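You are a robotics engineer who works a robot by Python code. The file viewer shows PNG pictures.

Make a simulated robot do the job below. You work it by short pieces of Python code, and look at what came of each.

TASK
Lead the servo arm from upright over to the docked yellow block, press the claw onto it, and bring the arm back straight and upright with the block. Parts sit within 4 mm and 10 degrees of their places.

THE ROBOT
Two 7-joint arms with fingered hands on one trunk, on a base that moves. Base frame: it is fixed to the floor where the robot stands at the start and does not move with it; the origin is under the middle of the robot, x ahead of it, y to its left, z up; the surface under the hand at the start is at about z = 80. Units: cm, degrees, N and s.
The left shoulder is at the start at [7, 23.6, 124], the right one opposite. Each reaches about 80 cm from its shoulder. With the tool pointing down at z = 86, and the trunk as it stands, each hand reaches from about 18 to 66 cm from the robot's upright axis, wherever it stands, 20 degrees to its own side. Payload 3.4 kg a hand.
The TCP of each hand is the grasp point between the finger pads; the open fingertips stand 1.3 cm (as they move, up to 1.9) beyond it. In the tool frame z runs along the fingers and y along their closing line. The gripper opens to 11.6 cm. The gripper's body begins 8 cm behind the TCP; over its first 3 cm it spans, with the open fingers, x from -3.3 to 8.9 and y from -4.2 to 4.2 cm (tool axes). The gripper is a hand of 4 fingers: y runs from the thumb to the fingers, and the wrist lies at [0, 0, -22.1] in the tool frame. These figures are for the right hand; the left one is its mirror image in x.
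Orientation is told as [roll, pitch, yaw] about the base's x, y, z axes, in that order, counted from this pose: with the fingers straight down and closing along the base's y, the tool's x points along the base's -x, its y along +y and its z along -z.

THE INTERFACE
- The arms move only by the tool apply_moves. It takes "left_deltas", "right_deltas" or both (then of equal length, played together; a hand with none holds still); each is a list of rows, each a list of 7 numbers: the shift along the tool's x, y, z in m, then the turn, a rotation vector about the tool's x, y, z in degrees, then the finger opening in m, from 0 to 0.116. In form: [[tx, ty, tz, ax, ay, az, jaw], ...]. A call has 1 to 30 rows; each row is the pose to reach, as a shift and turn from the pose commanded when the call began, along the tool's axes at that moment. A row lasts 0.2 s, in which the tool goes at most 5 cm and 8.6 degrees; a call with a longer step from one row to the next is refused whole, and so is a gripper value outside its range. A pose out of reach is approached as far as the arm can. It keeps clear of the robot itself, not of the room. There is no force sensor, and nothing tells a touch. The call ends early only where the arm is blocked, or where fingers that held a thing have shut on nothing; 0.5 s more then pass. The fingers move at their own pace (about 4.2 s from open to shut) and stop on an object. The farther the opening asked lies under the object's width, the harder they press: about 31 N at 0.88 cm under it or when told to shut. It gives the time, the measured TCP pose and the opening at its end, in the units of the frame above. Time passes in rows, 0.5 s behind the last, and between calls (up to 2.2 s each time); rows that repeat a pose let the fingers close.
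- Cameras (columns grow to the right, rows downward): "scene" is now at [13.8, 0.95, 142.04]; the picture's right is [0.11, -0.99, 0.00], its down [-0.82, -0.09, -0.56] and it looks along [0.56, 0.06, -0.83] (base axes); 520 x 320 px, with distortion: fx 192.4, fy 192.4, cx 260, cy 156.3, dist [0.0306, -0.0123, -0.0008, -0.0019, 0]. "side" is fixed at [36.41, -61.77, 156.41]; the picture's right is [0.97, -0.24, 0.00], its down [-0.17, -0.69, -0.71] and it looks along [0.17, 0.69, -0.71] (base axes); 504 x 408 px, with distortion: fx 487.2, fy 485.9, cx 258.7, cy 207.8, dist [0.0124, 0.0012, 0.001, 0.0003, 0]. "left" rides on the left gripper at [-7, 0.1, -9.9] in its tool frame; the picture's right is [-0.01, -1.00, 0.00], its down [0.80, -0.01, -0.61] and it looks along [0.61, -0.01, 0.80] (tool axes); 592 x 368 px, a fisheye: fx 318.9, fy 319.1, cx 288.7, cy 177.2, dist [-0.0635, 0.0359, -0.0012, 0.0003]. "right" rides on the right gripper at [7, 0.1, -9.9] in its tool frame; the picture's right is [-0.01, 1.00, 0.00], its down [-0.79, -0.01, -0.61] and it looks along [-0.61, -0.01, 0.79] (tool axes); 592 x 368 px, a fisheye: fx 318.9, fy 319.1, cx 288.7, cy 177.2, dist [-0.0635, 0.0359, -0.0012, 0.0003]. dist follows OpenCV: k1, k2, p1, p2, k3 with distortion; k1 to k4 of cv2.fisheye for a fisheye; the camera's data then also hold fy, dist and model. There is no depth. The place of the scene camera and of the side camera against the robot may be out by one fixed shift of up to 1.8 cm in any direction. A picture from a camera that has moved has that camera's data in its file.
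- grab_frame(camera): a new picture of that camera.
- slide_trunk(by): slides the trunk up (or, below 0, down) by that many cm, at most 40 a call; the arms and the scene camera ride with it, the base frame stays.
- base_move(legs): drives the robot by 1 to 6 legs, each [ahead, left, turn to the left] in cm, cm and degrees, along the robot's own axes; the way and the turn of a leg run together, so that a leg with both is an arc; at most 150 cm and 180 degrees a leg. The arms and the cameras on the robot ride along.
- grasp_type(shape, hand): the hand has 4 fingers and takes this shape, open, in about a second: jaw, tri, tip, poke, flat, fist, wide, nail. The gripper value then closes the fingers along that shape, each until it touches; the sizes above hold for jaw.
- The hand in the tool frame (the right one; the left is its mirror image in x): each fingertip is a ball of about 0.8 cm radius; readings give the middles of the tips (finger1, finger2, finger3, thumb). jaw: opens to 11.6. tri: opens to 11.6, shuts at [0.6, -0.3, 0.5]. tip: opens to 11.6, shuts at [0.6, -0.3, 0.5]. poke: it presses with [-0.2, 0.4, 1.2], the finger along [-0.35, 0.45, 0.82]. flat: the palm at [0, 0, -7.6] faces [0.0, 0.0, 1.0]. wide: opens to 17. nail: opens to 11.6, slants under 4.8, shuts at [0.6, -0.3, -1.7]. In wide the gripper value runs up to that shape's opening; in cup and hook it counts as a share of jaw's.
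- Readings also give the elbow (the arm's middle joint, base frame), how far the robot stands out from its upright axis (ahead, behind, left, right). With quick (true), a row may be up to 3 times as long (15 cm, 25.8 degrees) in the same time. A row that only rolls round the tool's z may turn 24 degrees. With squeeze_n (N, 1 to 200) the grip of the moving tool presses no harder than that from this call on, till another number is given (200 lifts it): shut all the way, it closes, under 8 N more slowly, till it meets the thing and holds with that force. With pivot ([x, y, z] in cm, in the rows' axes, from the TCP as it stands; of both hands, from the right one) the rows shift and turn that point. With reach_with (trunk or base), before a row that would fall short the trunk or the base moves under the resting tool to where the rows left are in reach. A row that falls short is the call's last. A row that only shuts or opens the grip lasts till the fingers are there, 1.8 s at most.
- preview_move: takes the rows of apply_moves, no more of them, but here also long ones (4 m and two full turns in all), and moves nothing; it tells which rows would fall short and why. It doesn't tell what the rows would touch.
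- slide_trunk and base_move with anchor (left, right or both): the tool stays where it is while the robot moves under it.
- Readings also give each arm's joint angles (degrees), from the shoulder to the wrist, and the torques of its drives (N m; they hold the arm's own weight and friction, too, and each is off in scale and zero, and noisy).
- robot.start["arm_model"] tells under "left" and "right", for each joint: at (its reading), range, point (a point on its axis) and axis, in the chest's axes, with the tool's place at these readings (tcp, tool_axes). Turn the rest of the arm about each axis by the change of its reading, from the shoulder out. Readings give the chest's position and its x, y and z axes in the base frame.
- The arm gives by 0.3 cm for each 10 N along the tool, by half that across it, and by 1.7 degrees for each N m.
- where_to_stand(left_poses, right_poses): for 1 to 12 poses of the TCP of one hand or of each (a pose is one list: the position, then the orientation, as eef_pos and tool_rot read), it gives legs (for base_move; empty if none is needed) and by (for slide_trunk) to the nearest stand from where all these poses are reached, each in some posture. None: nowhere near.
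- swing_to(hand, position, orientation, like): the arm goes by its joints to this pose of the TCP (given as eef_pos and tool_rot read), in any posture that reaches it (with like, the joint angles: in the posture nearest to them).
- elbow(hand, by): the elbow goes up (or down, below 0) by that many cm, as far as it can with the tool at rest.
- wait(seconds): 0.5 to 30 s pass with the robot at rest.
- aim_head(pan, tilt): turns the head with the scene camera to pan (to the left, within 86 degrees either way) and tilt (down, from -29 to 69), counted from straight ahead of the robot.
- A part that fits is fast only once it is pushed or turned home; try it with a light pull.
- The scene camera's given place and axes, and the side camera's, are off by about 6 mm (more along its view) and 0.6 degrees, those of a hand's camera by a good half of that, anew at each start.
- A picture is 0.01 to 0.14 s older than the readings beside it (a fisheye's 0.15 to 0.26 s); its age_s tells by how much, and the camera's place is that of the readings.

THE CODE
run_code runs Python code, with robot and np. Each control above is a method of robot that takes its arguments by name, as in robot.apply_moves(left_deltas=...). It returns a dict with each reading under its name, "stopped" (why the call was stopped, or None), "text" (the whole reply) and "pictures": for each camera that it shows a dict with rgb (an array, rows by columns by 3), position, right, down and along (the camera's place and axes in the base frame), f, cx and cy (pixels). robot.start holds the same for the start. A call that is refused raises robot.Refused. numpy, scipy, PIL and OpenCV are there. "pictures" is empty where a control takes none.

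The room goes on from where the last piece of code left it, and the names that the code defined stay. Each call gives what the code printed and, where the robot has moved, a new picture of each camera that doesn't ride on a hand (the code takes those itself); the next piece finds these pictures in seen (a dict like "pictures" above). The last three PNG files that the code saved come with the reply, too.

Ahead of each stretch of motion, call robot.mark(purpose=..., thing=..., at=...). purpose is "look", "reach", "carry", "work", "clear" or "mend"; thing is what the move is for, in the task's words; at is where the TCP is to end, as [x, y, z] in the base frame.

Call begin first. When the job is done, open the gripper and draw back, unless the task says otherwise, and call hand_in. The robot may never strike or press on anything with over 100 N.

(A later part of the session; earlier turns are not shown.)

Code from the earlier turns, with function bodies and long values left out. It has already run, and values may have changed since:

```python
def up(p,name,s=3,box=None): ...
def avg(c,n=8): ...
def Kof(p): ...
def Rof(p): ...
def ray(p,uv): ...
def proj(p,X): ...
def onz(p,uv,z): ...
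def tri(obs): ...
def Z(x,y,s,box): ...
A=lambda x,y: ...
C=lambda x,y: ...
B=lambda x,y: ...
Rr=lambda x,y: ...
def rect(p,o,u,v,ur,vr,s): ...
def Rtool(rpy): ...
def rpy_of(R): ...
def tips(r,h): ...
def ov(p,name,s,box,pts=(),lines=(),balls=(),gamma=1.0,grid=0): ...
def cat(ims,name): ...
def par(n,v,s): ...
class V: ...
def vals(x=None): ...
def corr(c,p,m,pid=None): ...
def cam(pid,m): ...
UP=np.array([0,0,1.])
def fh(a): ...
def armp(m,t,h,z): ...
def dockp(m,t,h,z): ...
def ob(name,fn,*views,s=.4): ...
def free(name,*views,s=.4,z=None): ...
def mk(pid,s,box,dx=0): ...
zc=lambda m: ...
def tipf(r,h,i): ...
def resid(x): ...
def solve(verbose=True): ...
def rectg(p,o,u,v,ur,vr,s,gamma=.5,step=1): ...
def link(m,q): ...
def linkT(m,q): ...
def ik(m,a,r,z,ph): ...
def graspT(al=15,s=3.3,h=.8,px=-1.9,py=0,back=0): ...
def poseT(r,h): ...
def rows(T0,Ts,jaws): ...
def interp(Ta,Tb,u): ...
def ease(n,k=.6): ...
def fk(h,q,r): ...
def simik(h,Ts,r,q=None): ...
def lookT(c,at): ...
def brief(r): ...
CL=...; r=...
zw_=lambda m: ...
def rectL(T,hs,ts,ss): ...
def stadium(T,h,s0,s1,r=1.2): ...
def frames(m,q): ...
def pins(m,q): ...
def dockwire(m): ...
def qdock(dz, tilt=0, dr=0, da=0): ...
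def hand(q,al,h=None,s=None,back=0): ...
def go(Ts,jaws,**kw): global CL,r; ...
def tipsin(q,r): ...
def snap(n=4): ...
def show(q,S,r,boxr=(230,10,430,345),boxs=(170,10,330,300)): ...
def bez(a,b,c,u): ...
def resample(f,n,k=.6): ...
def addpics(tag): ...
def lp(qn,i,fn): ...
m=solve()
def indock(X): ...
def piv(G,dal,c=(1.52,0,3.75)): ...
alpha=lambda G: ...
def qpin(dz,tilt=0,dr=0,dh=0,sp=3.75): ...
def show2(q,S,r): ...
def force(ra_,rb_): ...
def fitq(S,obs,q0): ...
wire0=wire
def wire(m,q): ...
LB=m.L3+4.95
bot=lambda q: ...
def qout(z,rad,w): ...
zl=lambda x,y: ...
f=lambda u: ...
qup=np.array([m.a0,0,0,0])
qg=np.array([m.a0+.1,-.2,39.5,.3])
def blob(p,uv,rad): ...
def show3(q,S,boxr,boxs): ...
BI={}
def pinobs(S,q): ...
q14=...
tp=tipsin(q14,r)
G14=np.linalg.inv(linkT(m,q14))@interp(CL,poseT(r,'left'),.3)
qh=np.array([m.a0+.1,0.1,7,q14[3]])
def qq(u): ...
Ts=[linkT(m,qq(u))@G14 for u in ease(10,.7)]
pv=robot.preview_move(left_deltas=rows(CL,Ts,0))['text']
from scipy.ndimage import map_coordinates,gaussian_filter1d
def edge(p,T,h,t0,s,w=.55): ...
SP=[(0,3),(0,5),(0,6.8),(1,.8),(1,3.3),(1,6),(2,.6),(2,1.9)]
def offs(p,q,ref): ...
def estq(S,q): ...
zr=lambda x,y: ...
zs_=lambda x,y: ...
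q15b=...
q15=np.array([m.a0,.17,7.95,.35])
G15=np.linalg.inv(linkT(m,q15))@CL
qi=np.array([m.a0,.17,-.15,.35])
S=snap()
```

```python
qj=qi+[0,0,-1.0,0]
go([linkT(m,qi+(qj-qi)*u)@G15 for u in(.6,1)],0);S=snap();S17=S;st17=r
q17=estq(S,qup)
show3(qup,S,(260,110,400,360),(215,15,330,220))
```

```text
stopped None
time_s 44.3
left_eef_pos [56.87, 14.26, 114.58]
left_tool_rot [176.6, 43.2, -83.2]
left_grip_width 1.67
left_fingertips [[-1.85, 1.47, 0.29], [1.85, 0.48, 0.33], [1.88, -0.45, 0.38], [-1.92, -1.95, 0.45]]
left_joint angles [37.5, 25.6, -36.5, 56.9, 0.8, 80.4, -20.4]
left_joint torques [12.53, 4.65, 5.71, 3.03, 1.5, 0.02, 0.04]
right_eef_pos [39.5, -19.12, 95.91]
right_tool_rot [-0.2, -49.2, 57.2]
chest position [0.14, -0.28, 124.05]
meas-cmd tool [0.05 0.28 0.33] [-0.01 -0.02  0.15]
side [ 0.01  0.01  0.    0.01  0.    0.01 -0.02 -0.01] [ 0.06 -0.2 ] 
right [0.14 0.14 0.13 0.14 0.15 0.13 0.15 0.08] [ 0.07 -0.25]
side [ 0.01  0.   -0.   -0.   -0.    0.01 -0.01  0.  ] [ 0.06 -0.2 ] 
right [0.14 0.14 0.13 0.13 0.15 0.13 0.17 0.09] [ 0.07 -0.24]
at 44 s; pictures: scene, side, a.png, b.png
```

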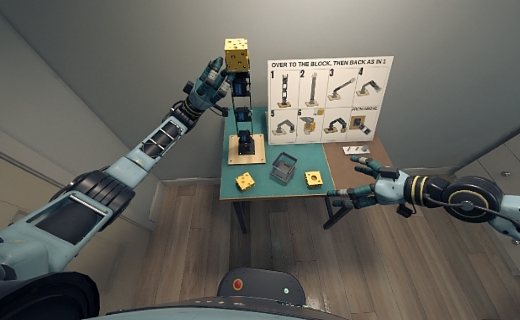

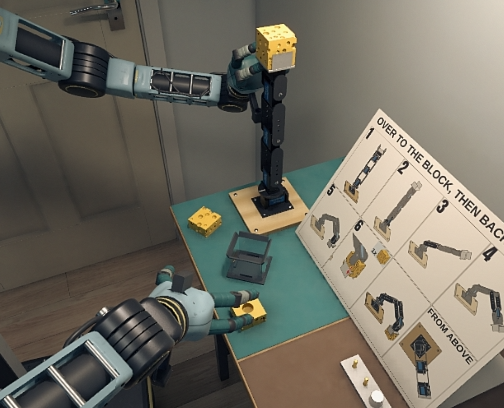

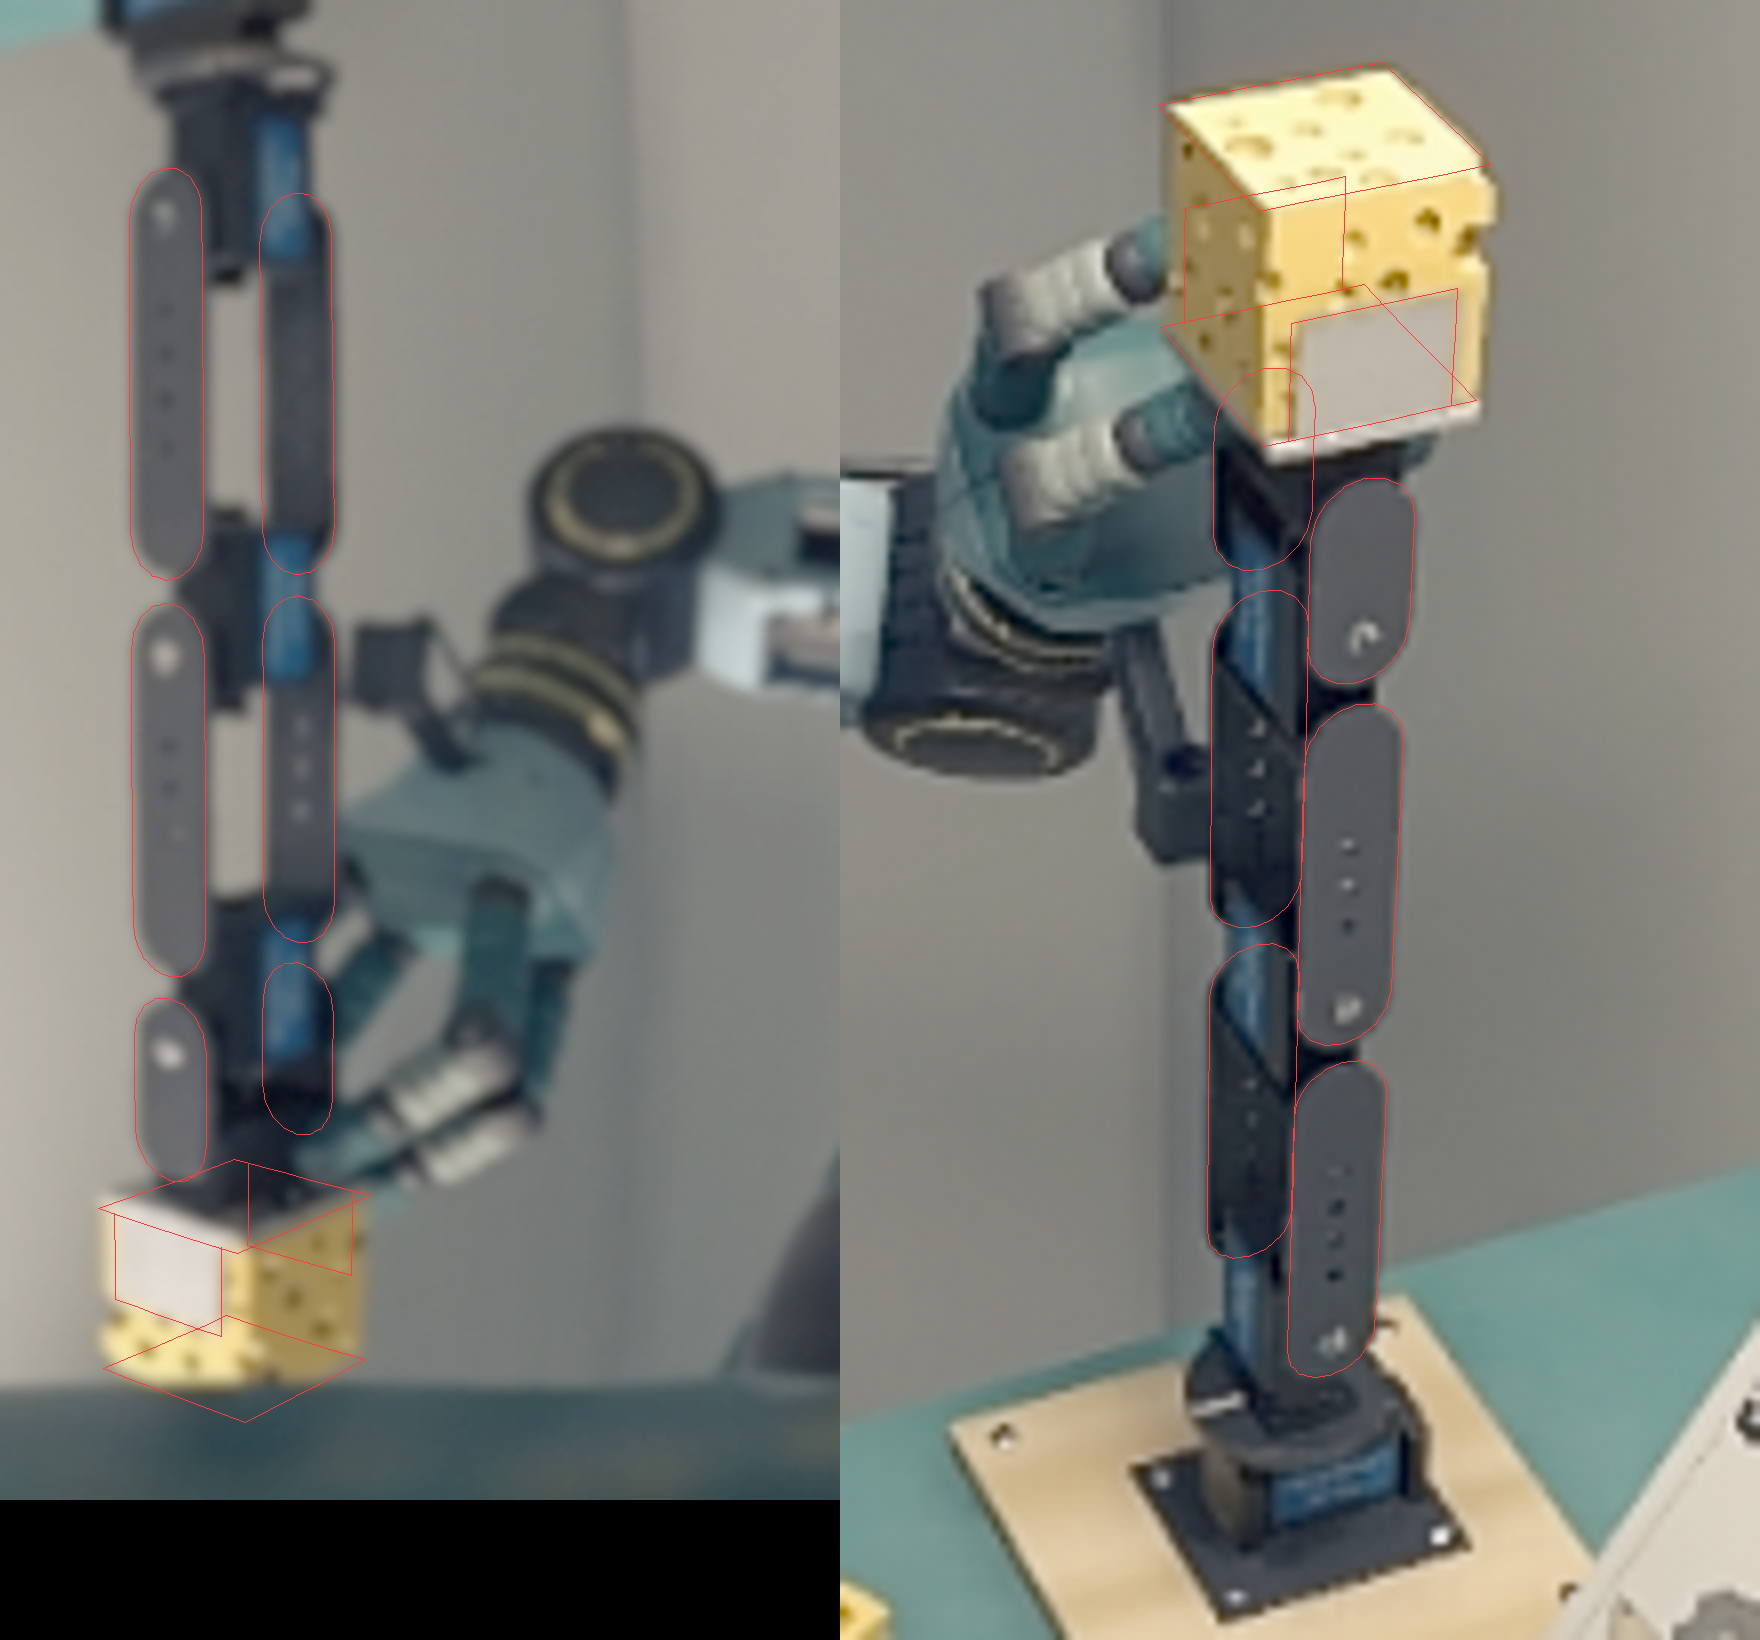

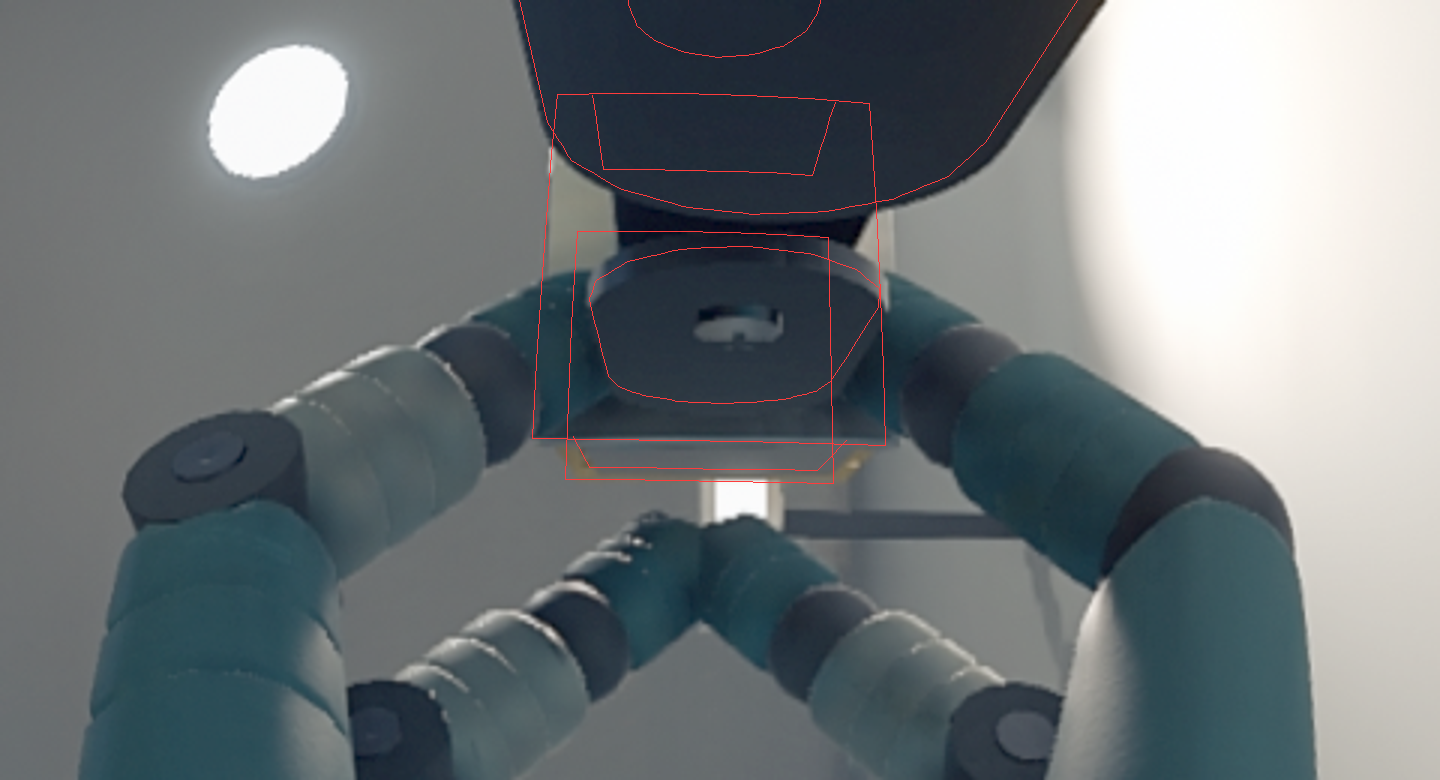

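```python
f0,h0=fh(m.a0);Tout=CL.copy();Tout[:3,3]+=12*h0+4*f0-1.0*UP
robot.mark(purpose='clear',thing='servo arm',at=[float(v) for v in Tout[:3,3]])
go([CL],[4.8]);S=snap();S18=S;st18=r
q18=estq(S,qup);print(tipsin(qup,r))
show3(qup,S,(260,110,400,360),(215,15,330,220))
```

```text
stopped None
time_s 45.6
left_eef_pos [57.05, 14.53, 114.46]
left_tool_rot [176.6, 43.2, -83.2]
left_grip_width 4.73
left_fingertips [[-1.88, 3.23, 0.54], [1.93, 3.13, 0.38], [1.93, -3.03, 0.35], [-1.85, -3.16, 0.52]]
left_joint angles [37.4, 25.7, -36.4, 56.9, 0.9, 80.4, -20.4]
left_joint torques [11.54, 2.75, 3.54, 3.77, 0.47, 0.31, 0.07]
right_eef_pos [39.59, -19.04, 95.97]
right_tool_rot [-0.2, -49.2, 57.3]
chest position [0.22, -0.05, 123.99]
meas-cmd tool [0.14 0.06 0.08] [-0.01 -0.02  0.15]
side [ 0.02  0.    0.    0.   -0.   -0.01 -0.03 -0.03] [ 0.05 -0.26] 
right [ 0.13  0.12  0.12  0.11  0.11  0.03  0.02 -0.02] [ 0.01 -0.67]
side [ 0.02  0.   -0.01 -0.    0.    0.   -0.01  0.  ] [ 0.05 -0.26] 
right [0.13 0.12 0.12 0.11 0.11 0.04 0.05 0.02] [ 0.01 -0.68]
[[ 1.64  3.25  3.6 ]
 [ 4.52  3.04  6.08]
 [ 4.52 -3.12  5.8 ]
 [ 1.65 -3.13  3.33]]
at 46 s; pictures: scene, side, a.png, b.png
```

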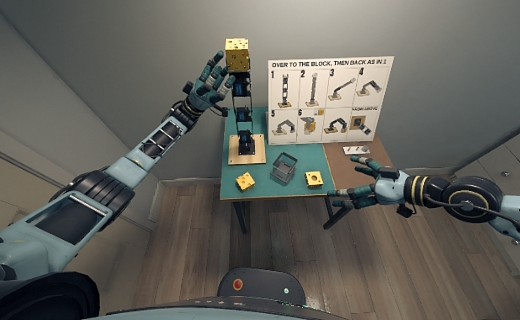

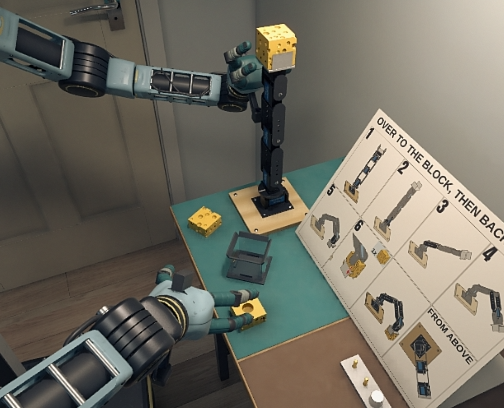

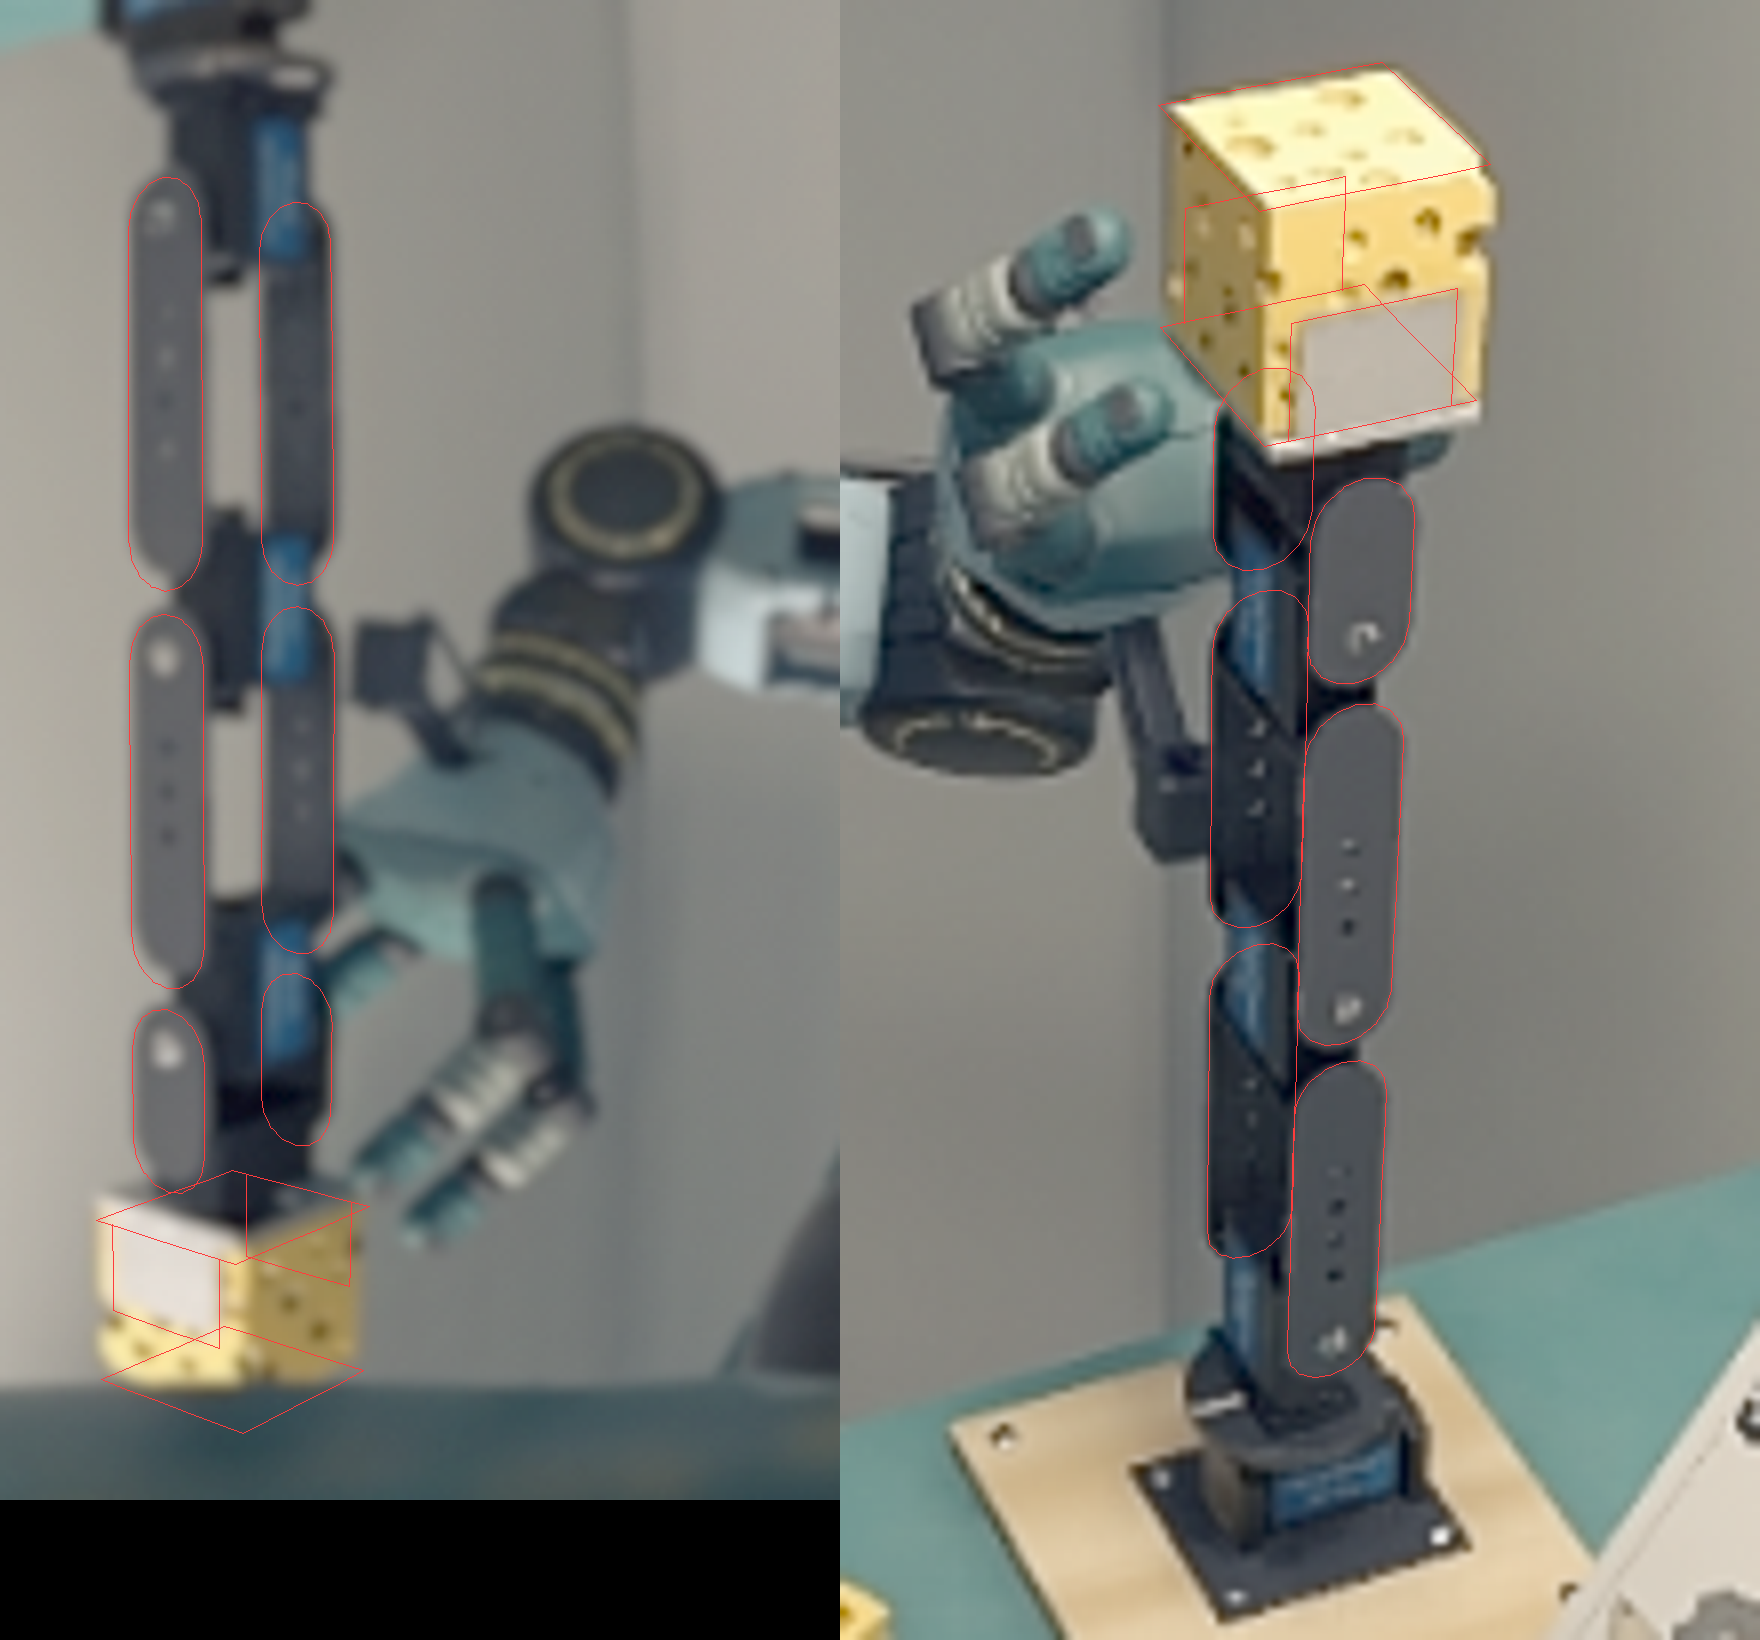

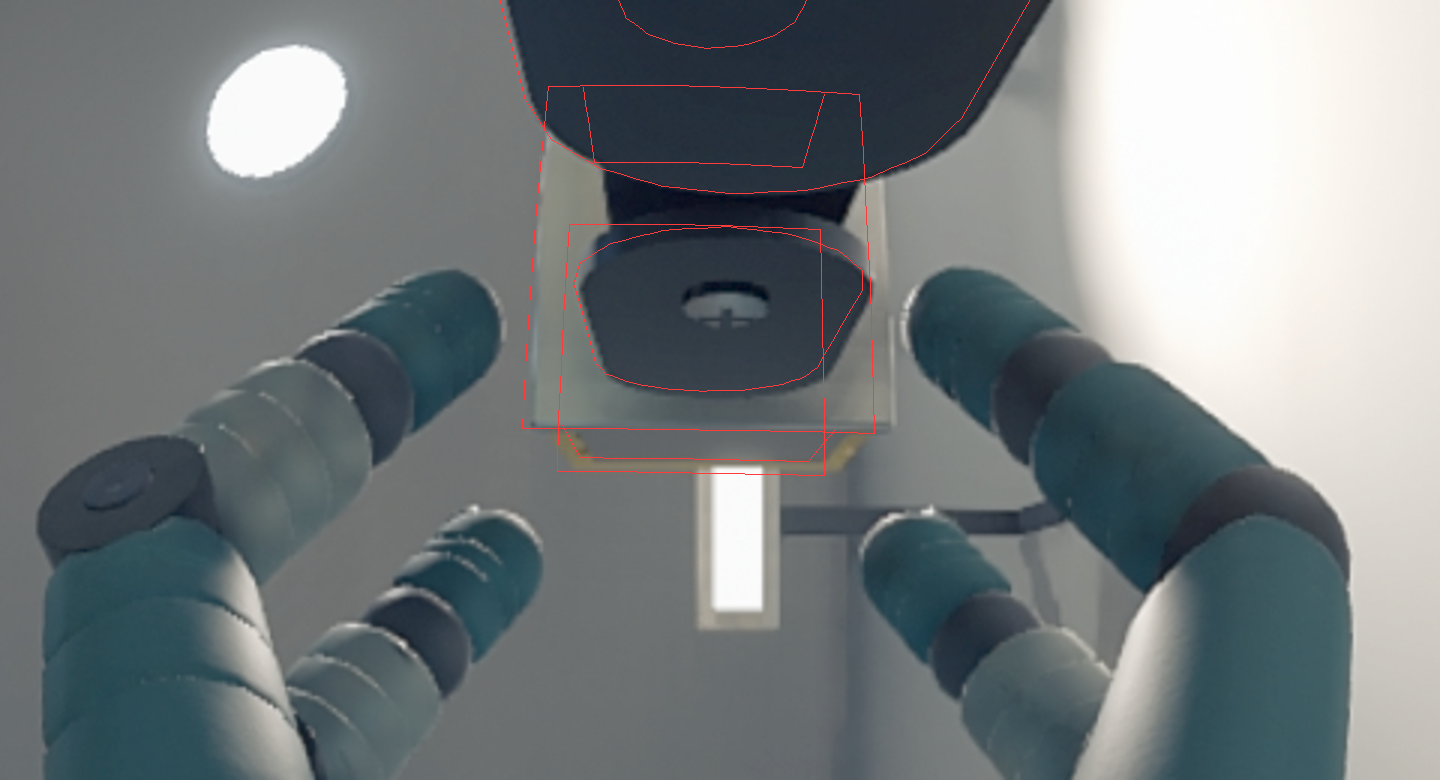

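```python
Ts=[];U=ease(10,.7)
for u in U:
    T=CL.copy();T[:3,3]+=12*h0*u+4*f0*u**3-1.0*UP*u;Ts.append(T)
J=list(np.linspace(4.8,11.6,11)[1:])
pv=robot.preview_move(left_deltas=rows(CL,Ts,J))['text'];print(pv)
if 'short' not in pv:
    go(Ts,J);S=snap(6);q19=estq(S,qup)
    cat([ov(cam('sd1',m),None,6,(180,15,330,300),lines=wire0(m,qup),gamma=.7),ov(S['side'],None,6,(180,15,330,300),lines=wire(m,qup),gamma=.7)],'a.png')
    cat([ov(cam('r1',m),None,5,(235,10,420,350),gamma=.7),ov(S['right'],None,5,(235,10,420,350),gamma=.7)],'b.png')
    cat([ov(cam('sc1',m),None,6,(215,30,340,205),gamma=.7),ov(S['scene'],None,6,(215,30,340,205),gamma=.7)],'c.png')
```

```text
every row is in reach
left fingertips at the last pose, as now bent (base frame): [[48.2, 23.5, 112.6], [47.9, 26.4, 115.1], [54.1, 27.3, 114.9], [54.5, 24.5, 112.3]]
stopped None
time_s 48.0
left_eef_pos [51.11, 25.73, 113.44]
left_tool_rot [176.5, 43.2, -83.2]
left_grip_width 11.58
left_fingertips [[-1.91, 6.57, 0.51], [1.83, 6.56, 0.46], [1.98, -6.59, 0.47], [-1.83, -6.57, 0.47]]
left_joint angles [25.0, 41.1, -29.2, 66.0, 6.6, 88.0, -16.2]
left_joint torques [8.86, 6.46, 4.47, 3.15, 0.53, 0.36, 0.07]
right_eef_pos [39.59, -19.0, 95.98]
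right_tool_rot [-0.2, -49.2, 57.3]
chest position [0.17, 0.0, 123.99]
meas-cmd tool [0.14 0.1  0.06] [ 0.09 -0.02  0.15]
side [ 0.01  0.    0.    0.    0.   -0.01 -0.03 -0.03] [ 0.05 -0.25] 
right [ 0.15  0.14  0.15  0.11  0.1   0.02  0.02 -0.02] [-0.22 -0.45]
side [ 0.01  0.   -0.   -0.01  0.    0.01 -0.01  0.  ] [ 0.05 -0.25] 
right [0.15 0.14 0.14 0.1  0.11 0.04 0.05 0.01] [-0.22 -0.45]
at 48 s; pictures: scene, side, a.png, b.png, c.png
```

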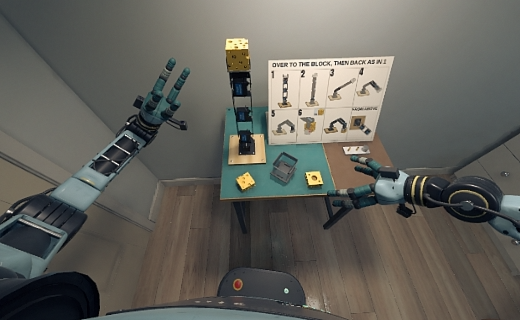

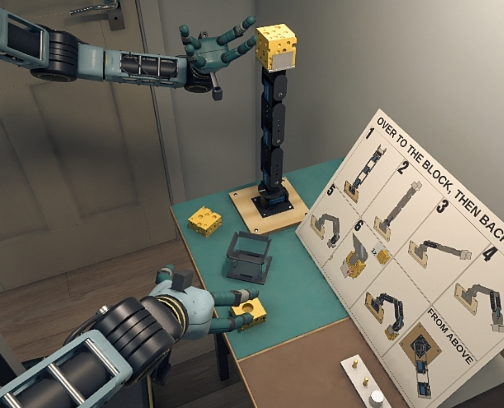

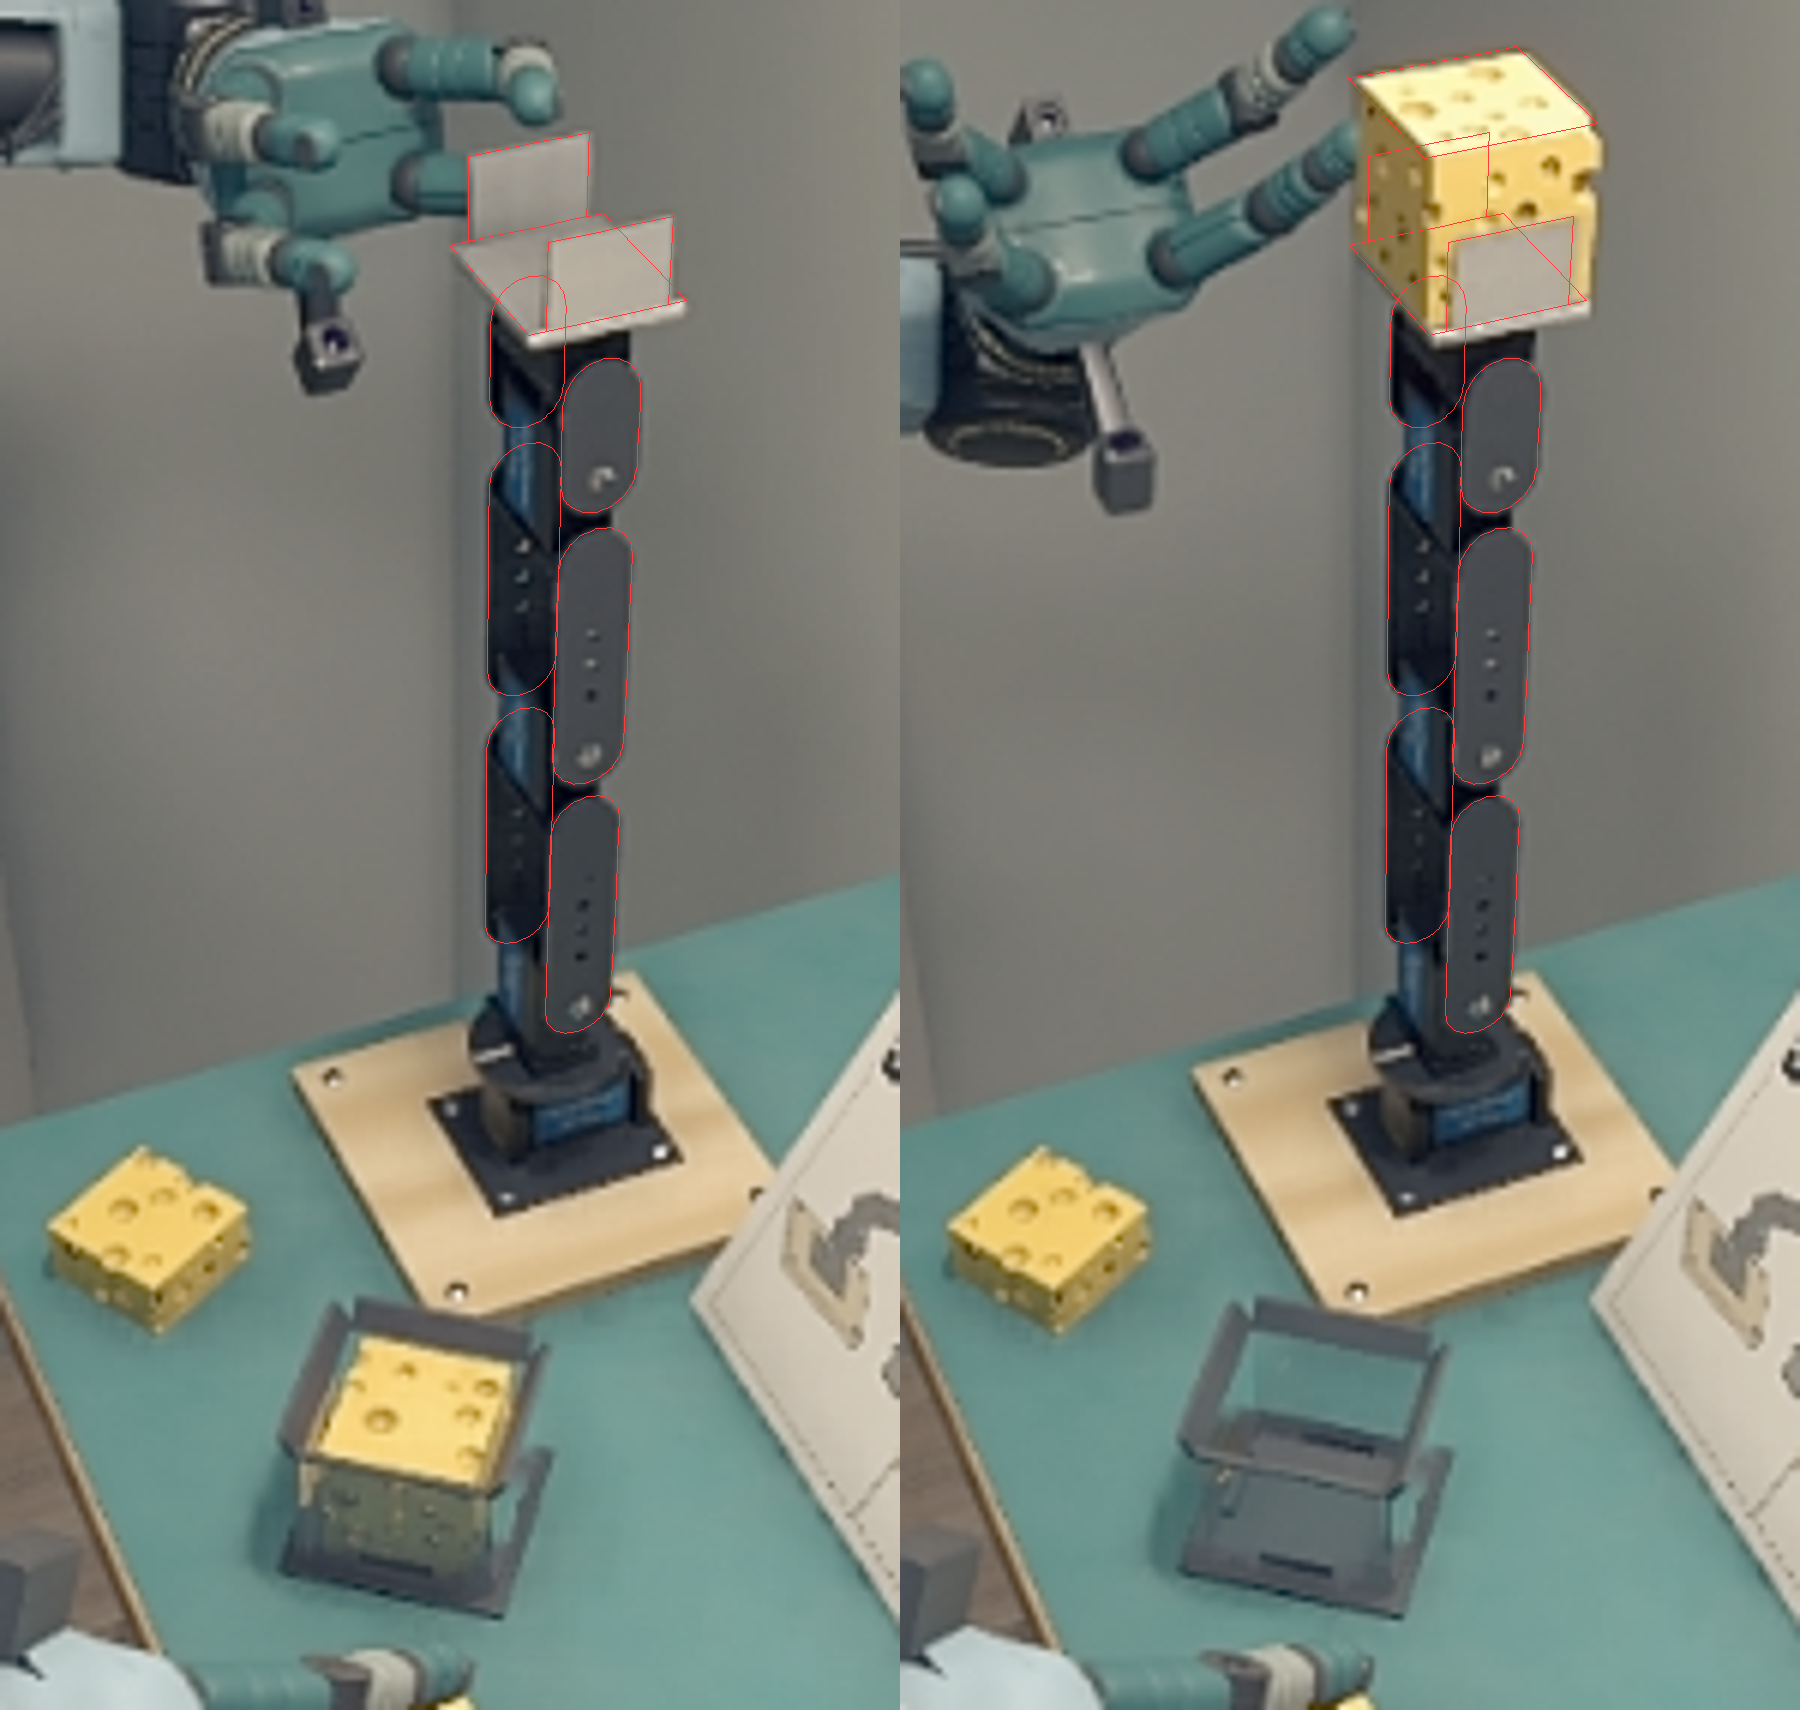

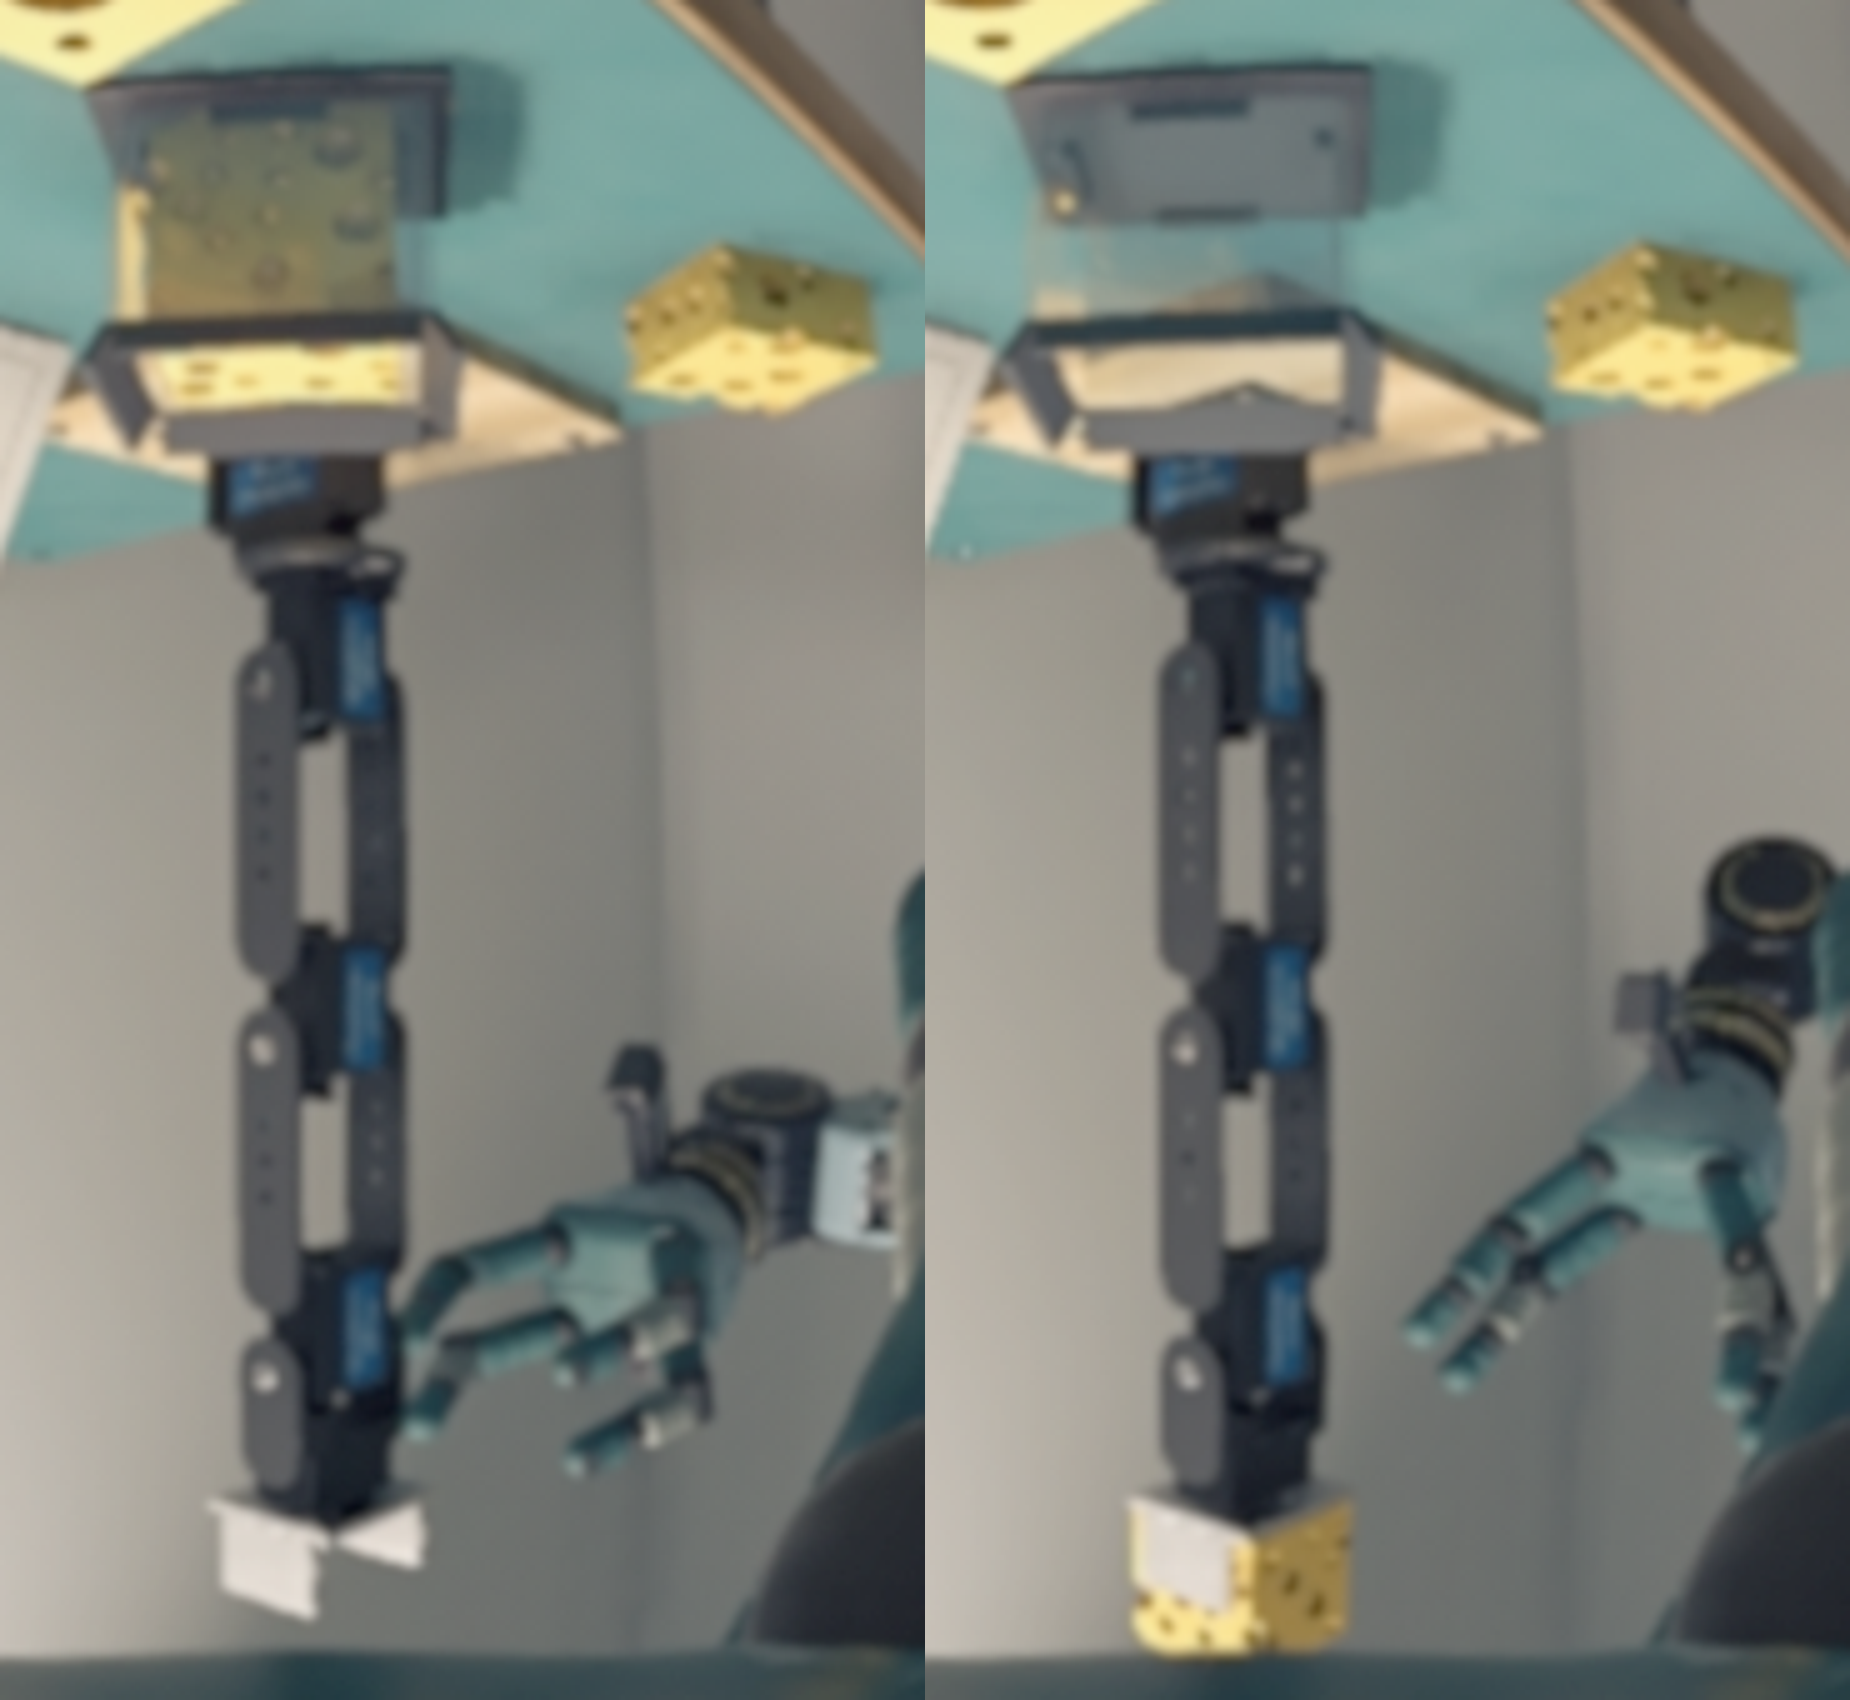

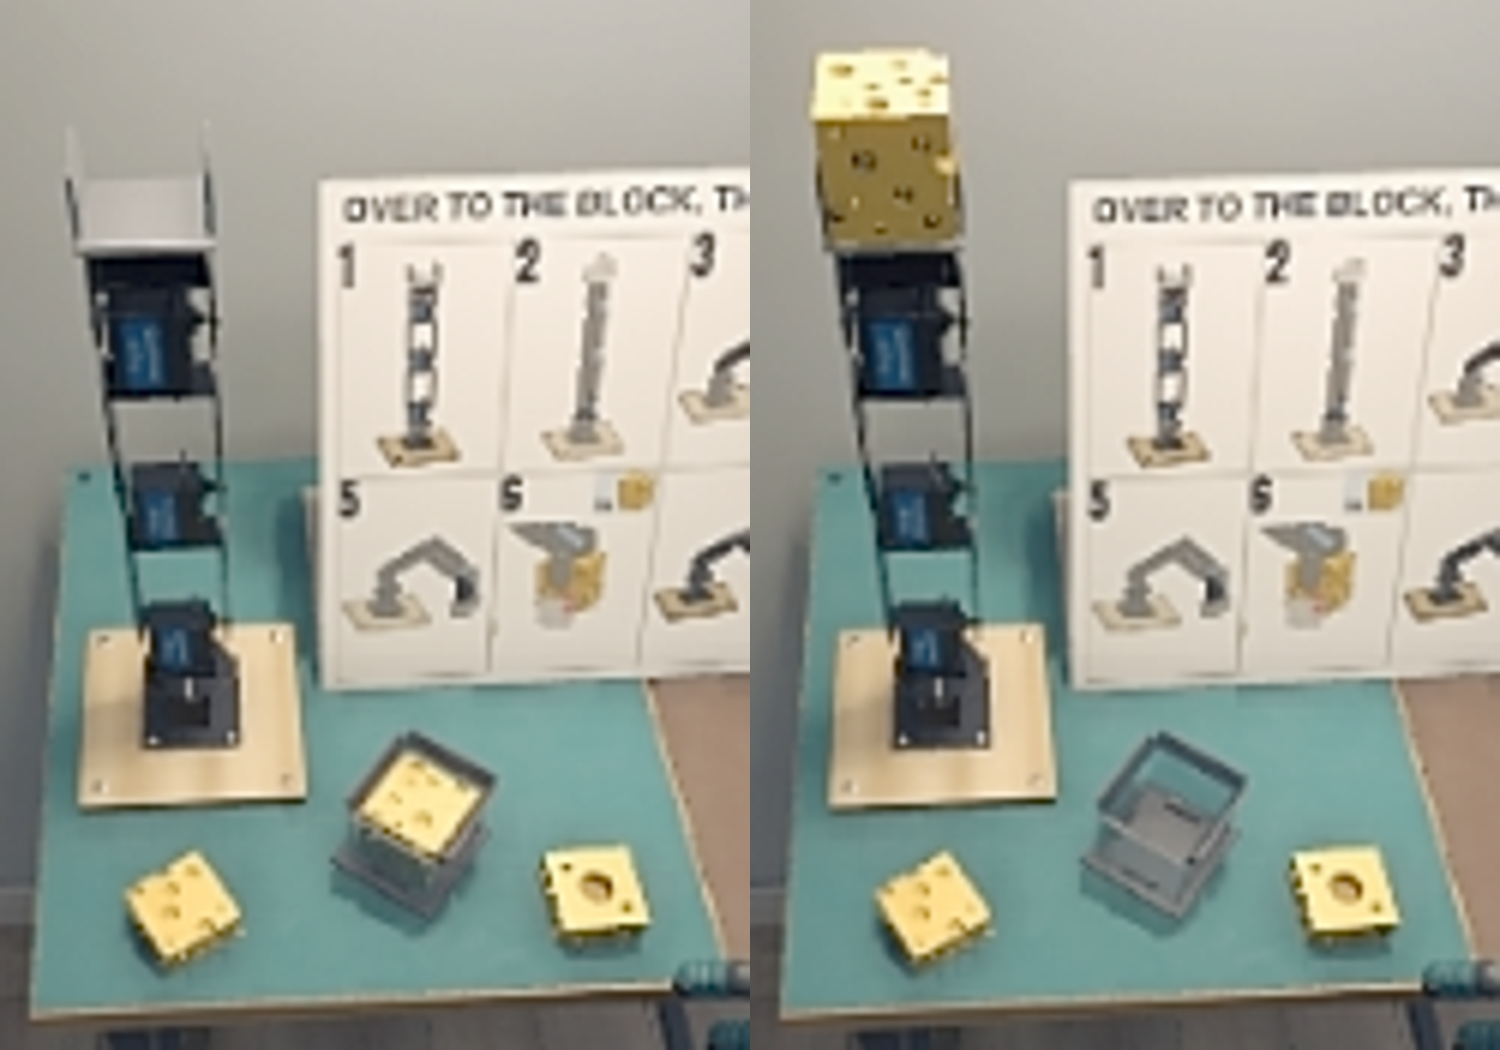

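Request:
hand_in()

```text
Handed in.
```

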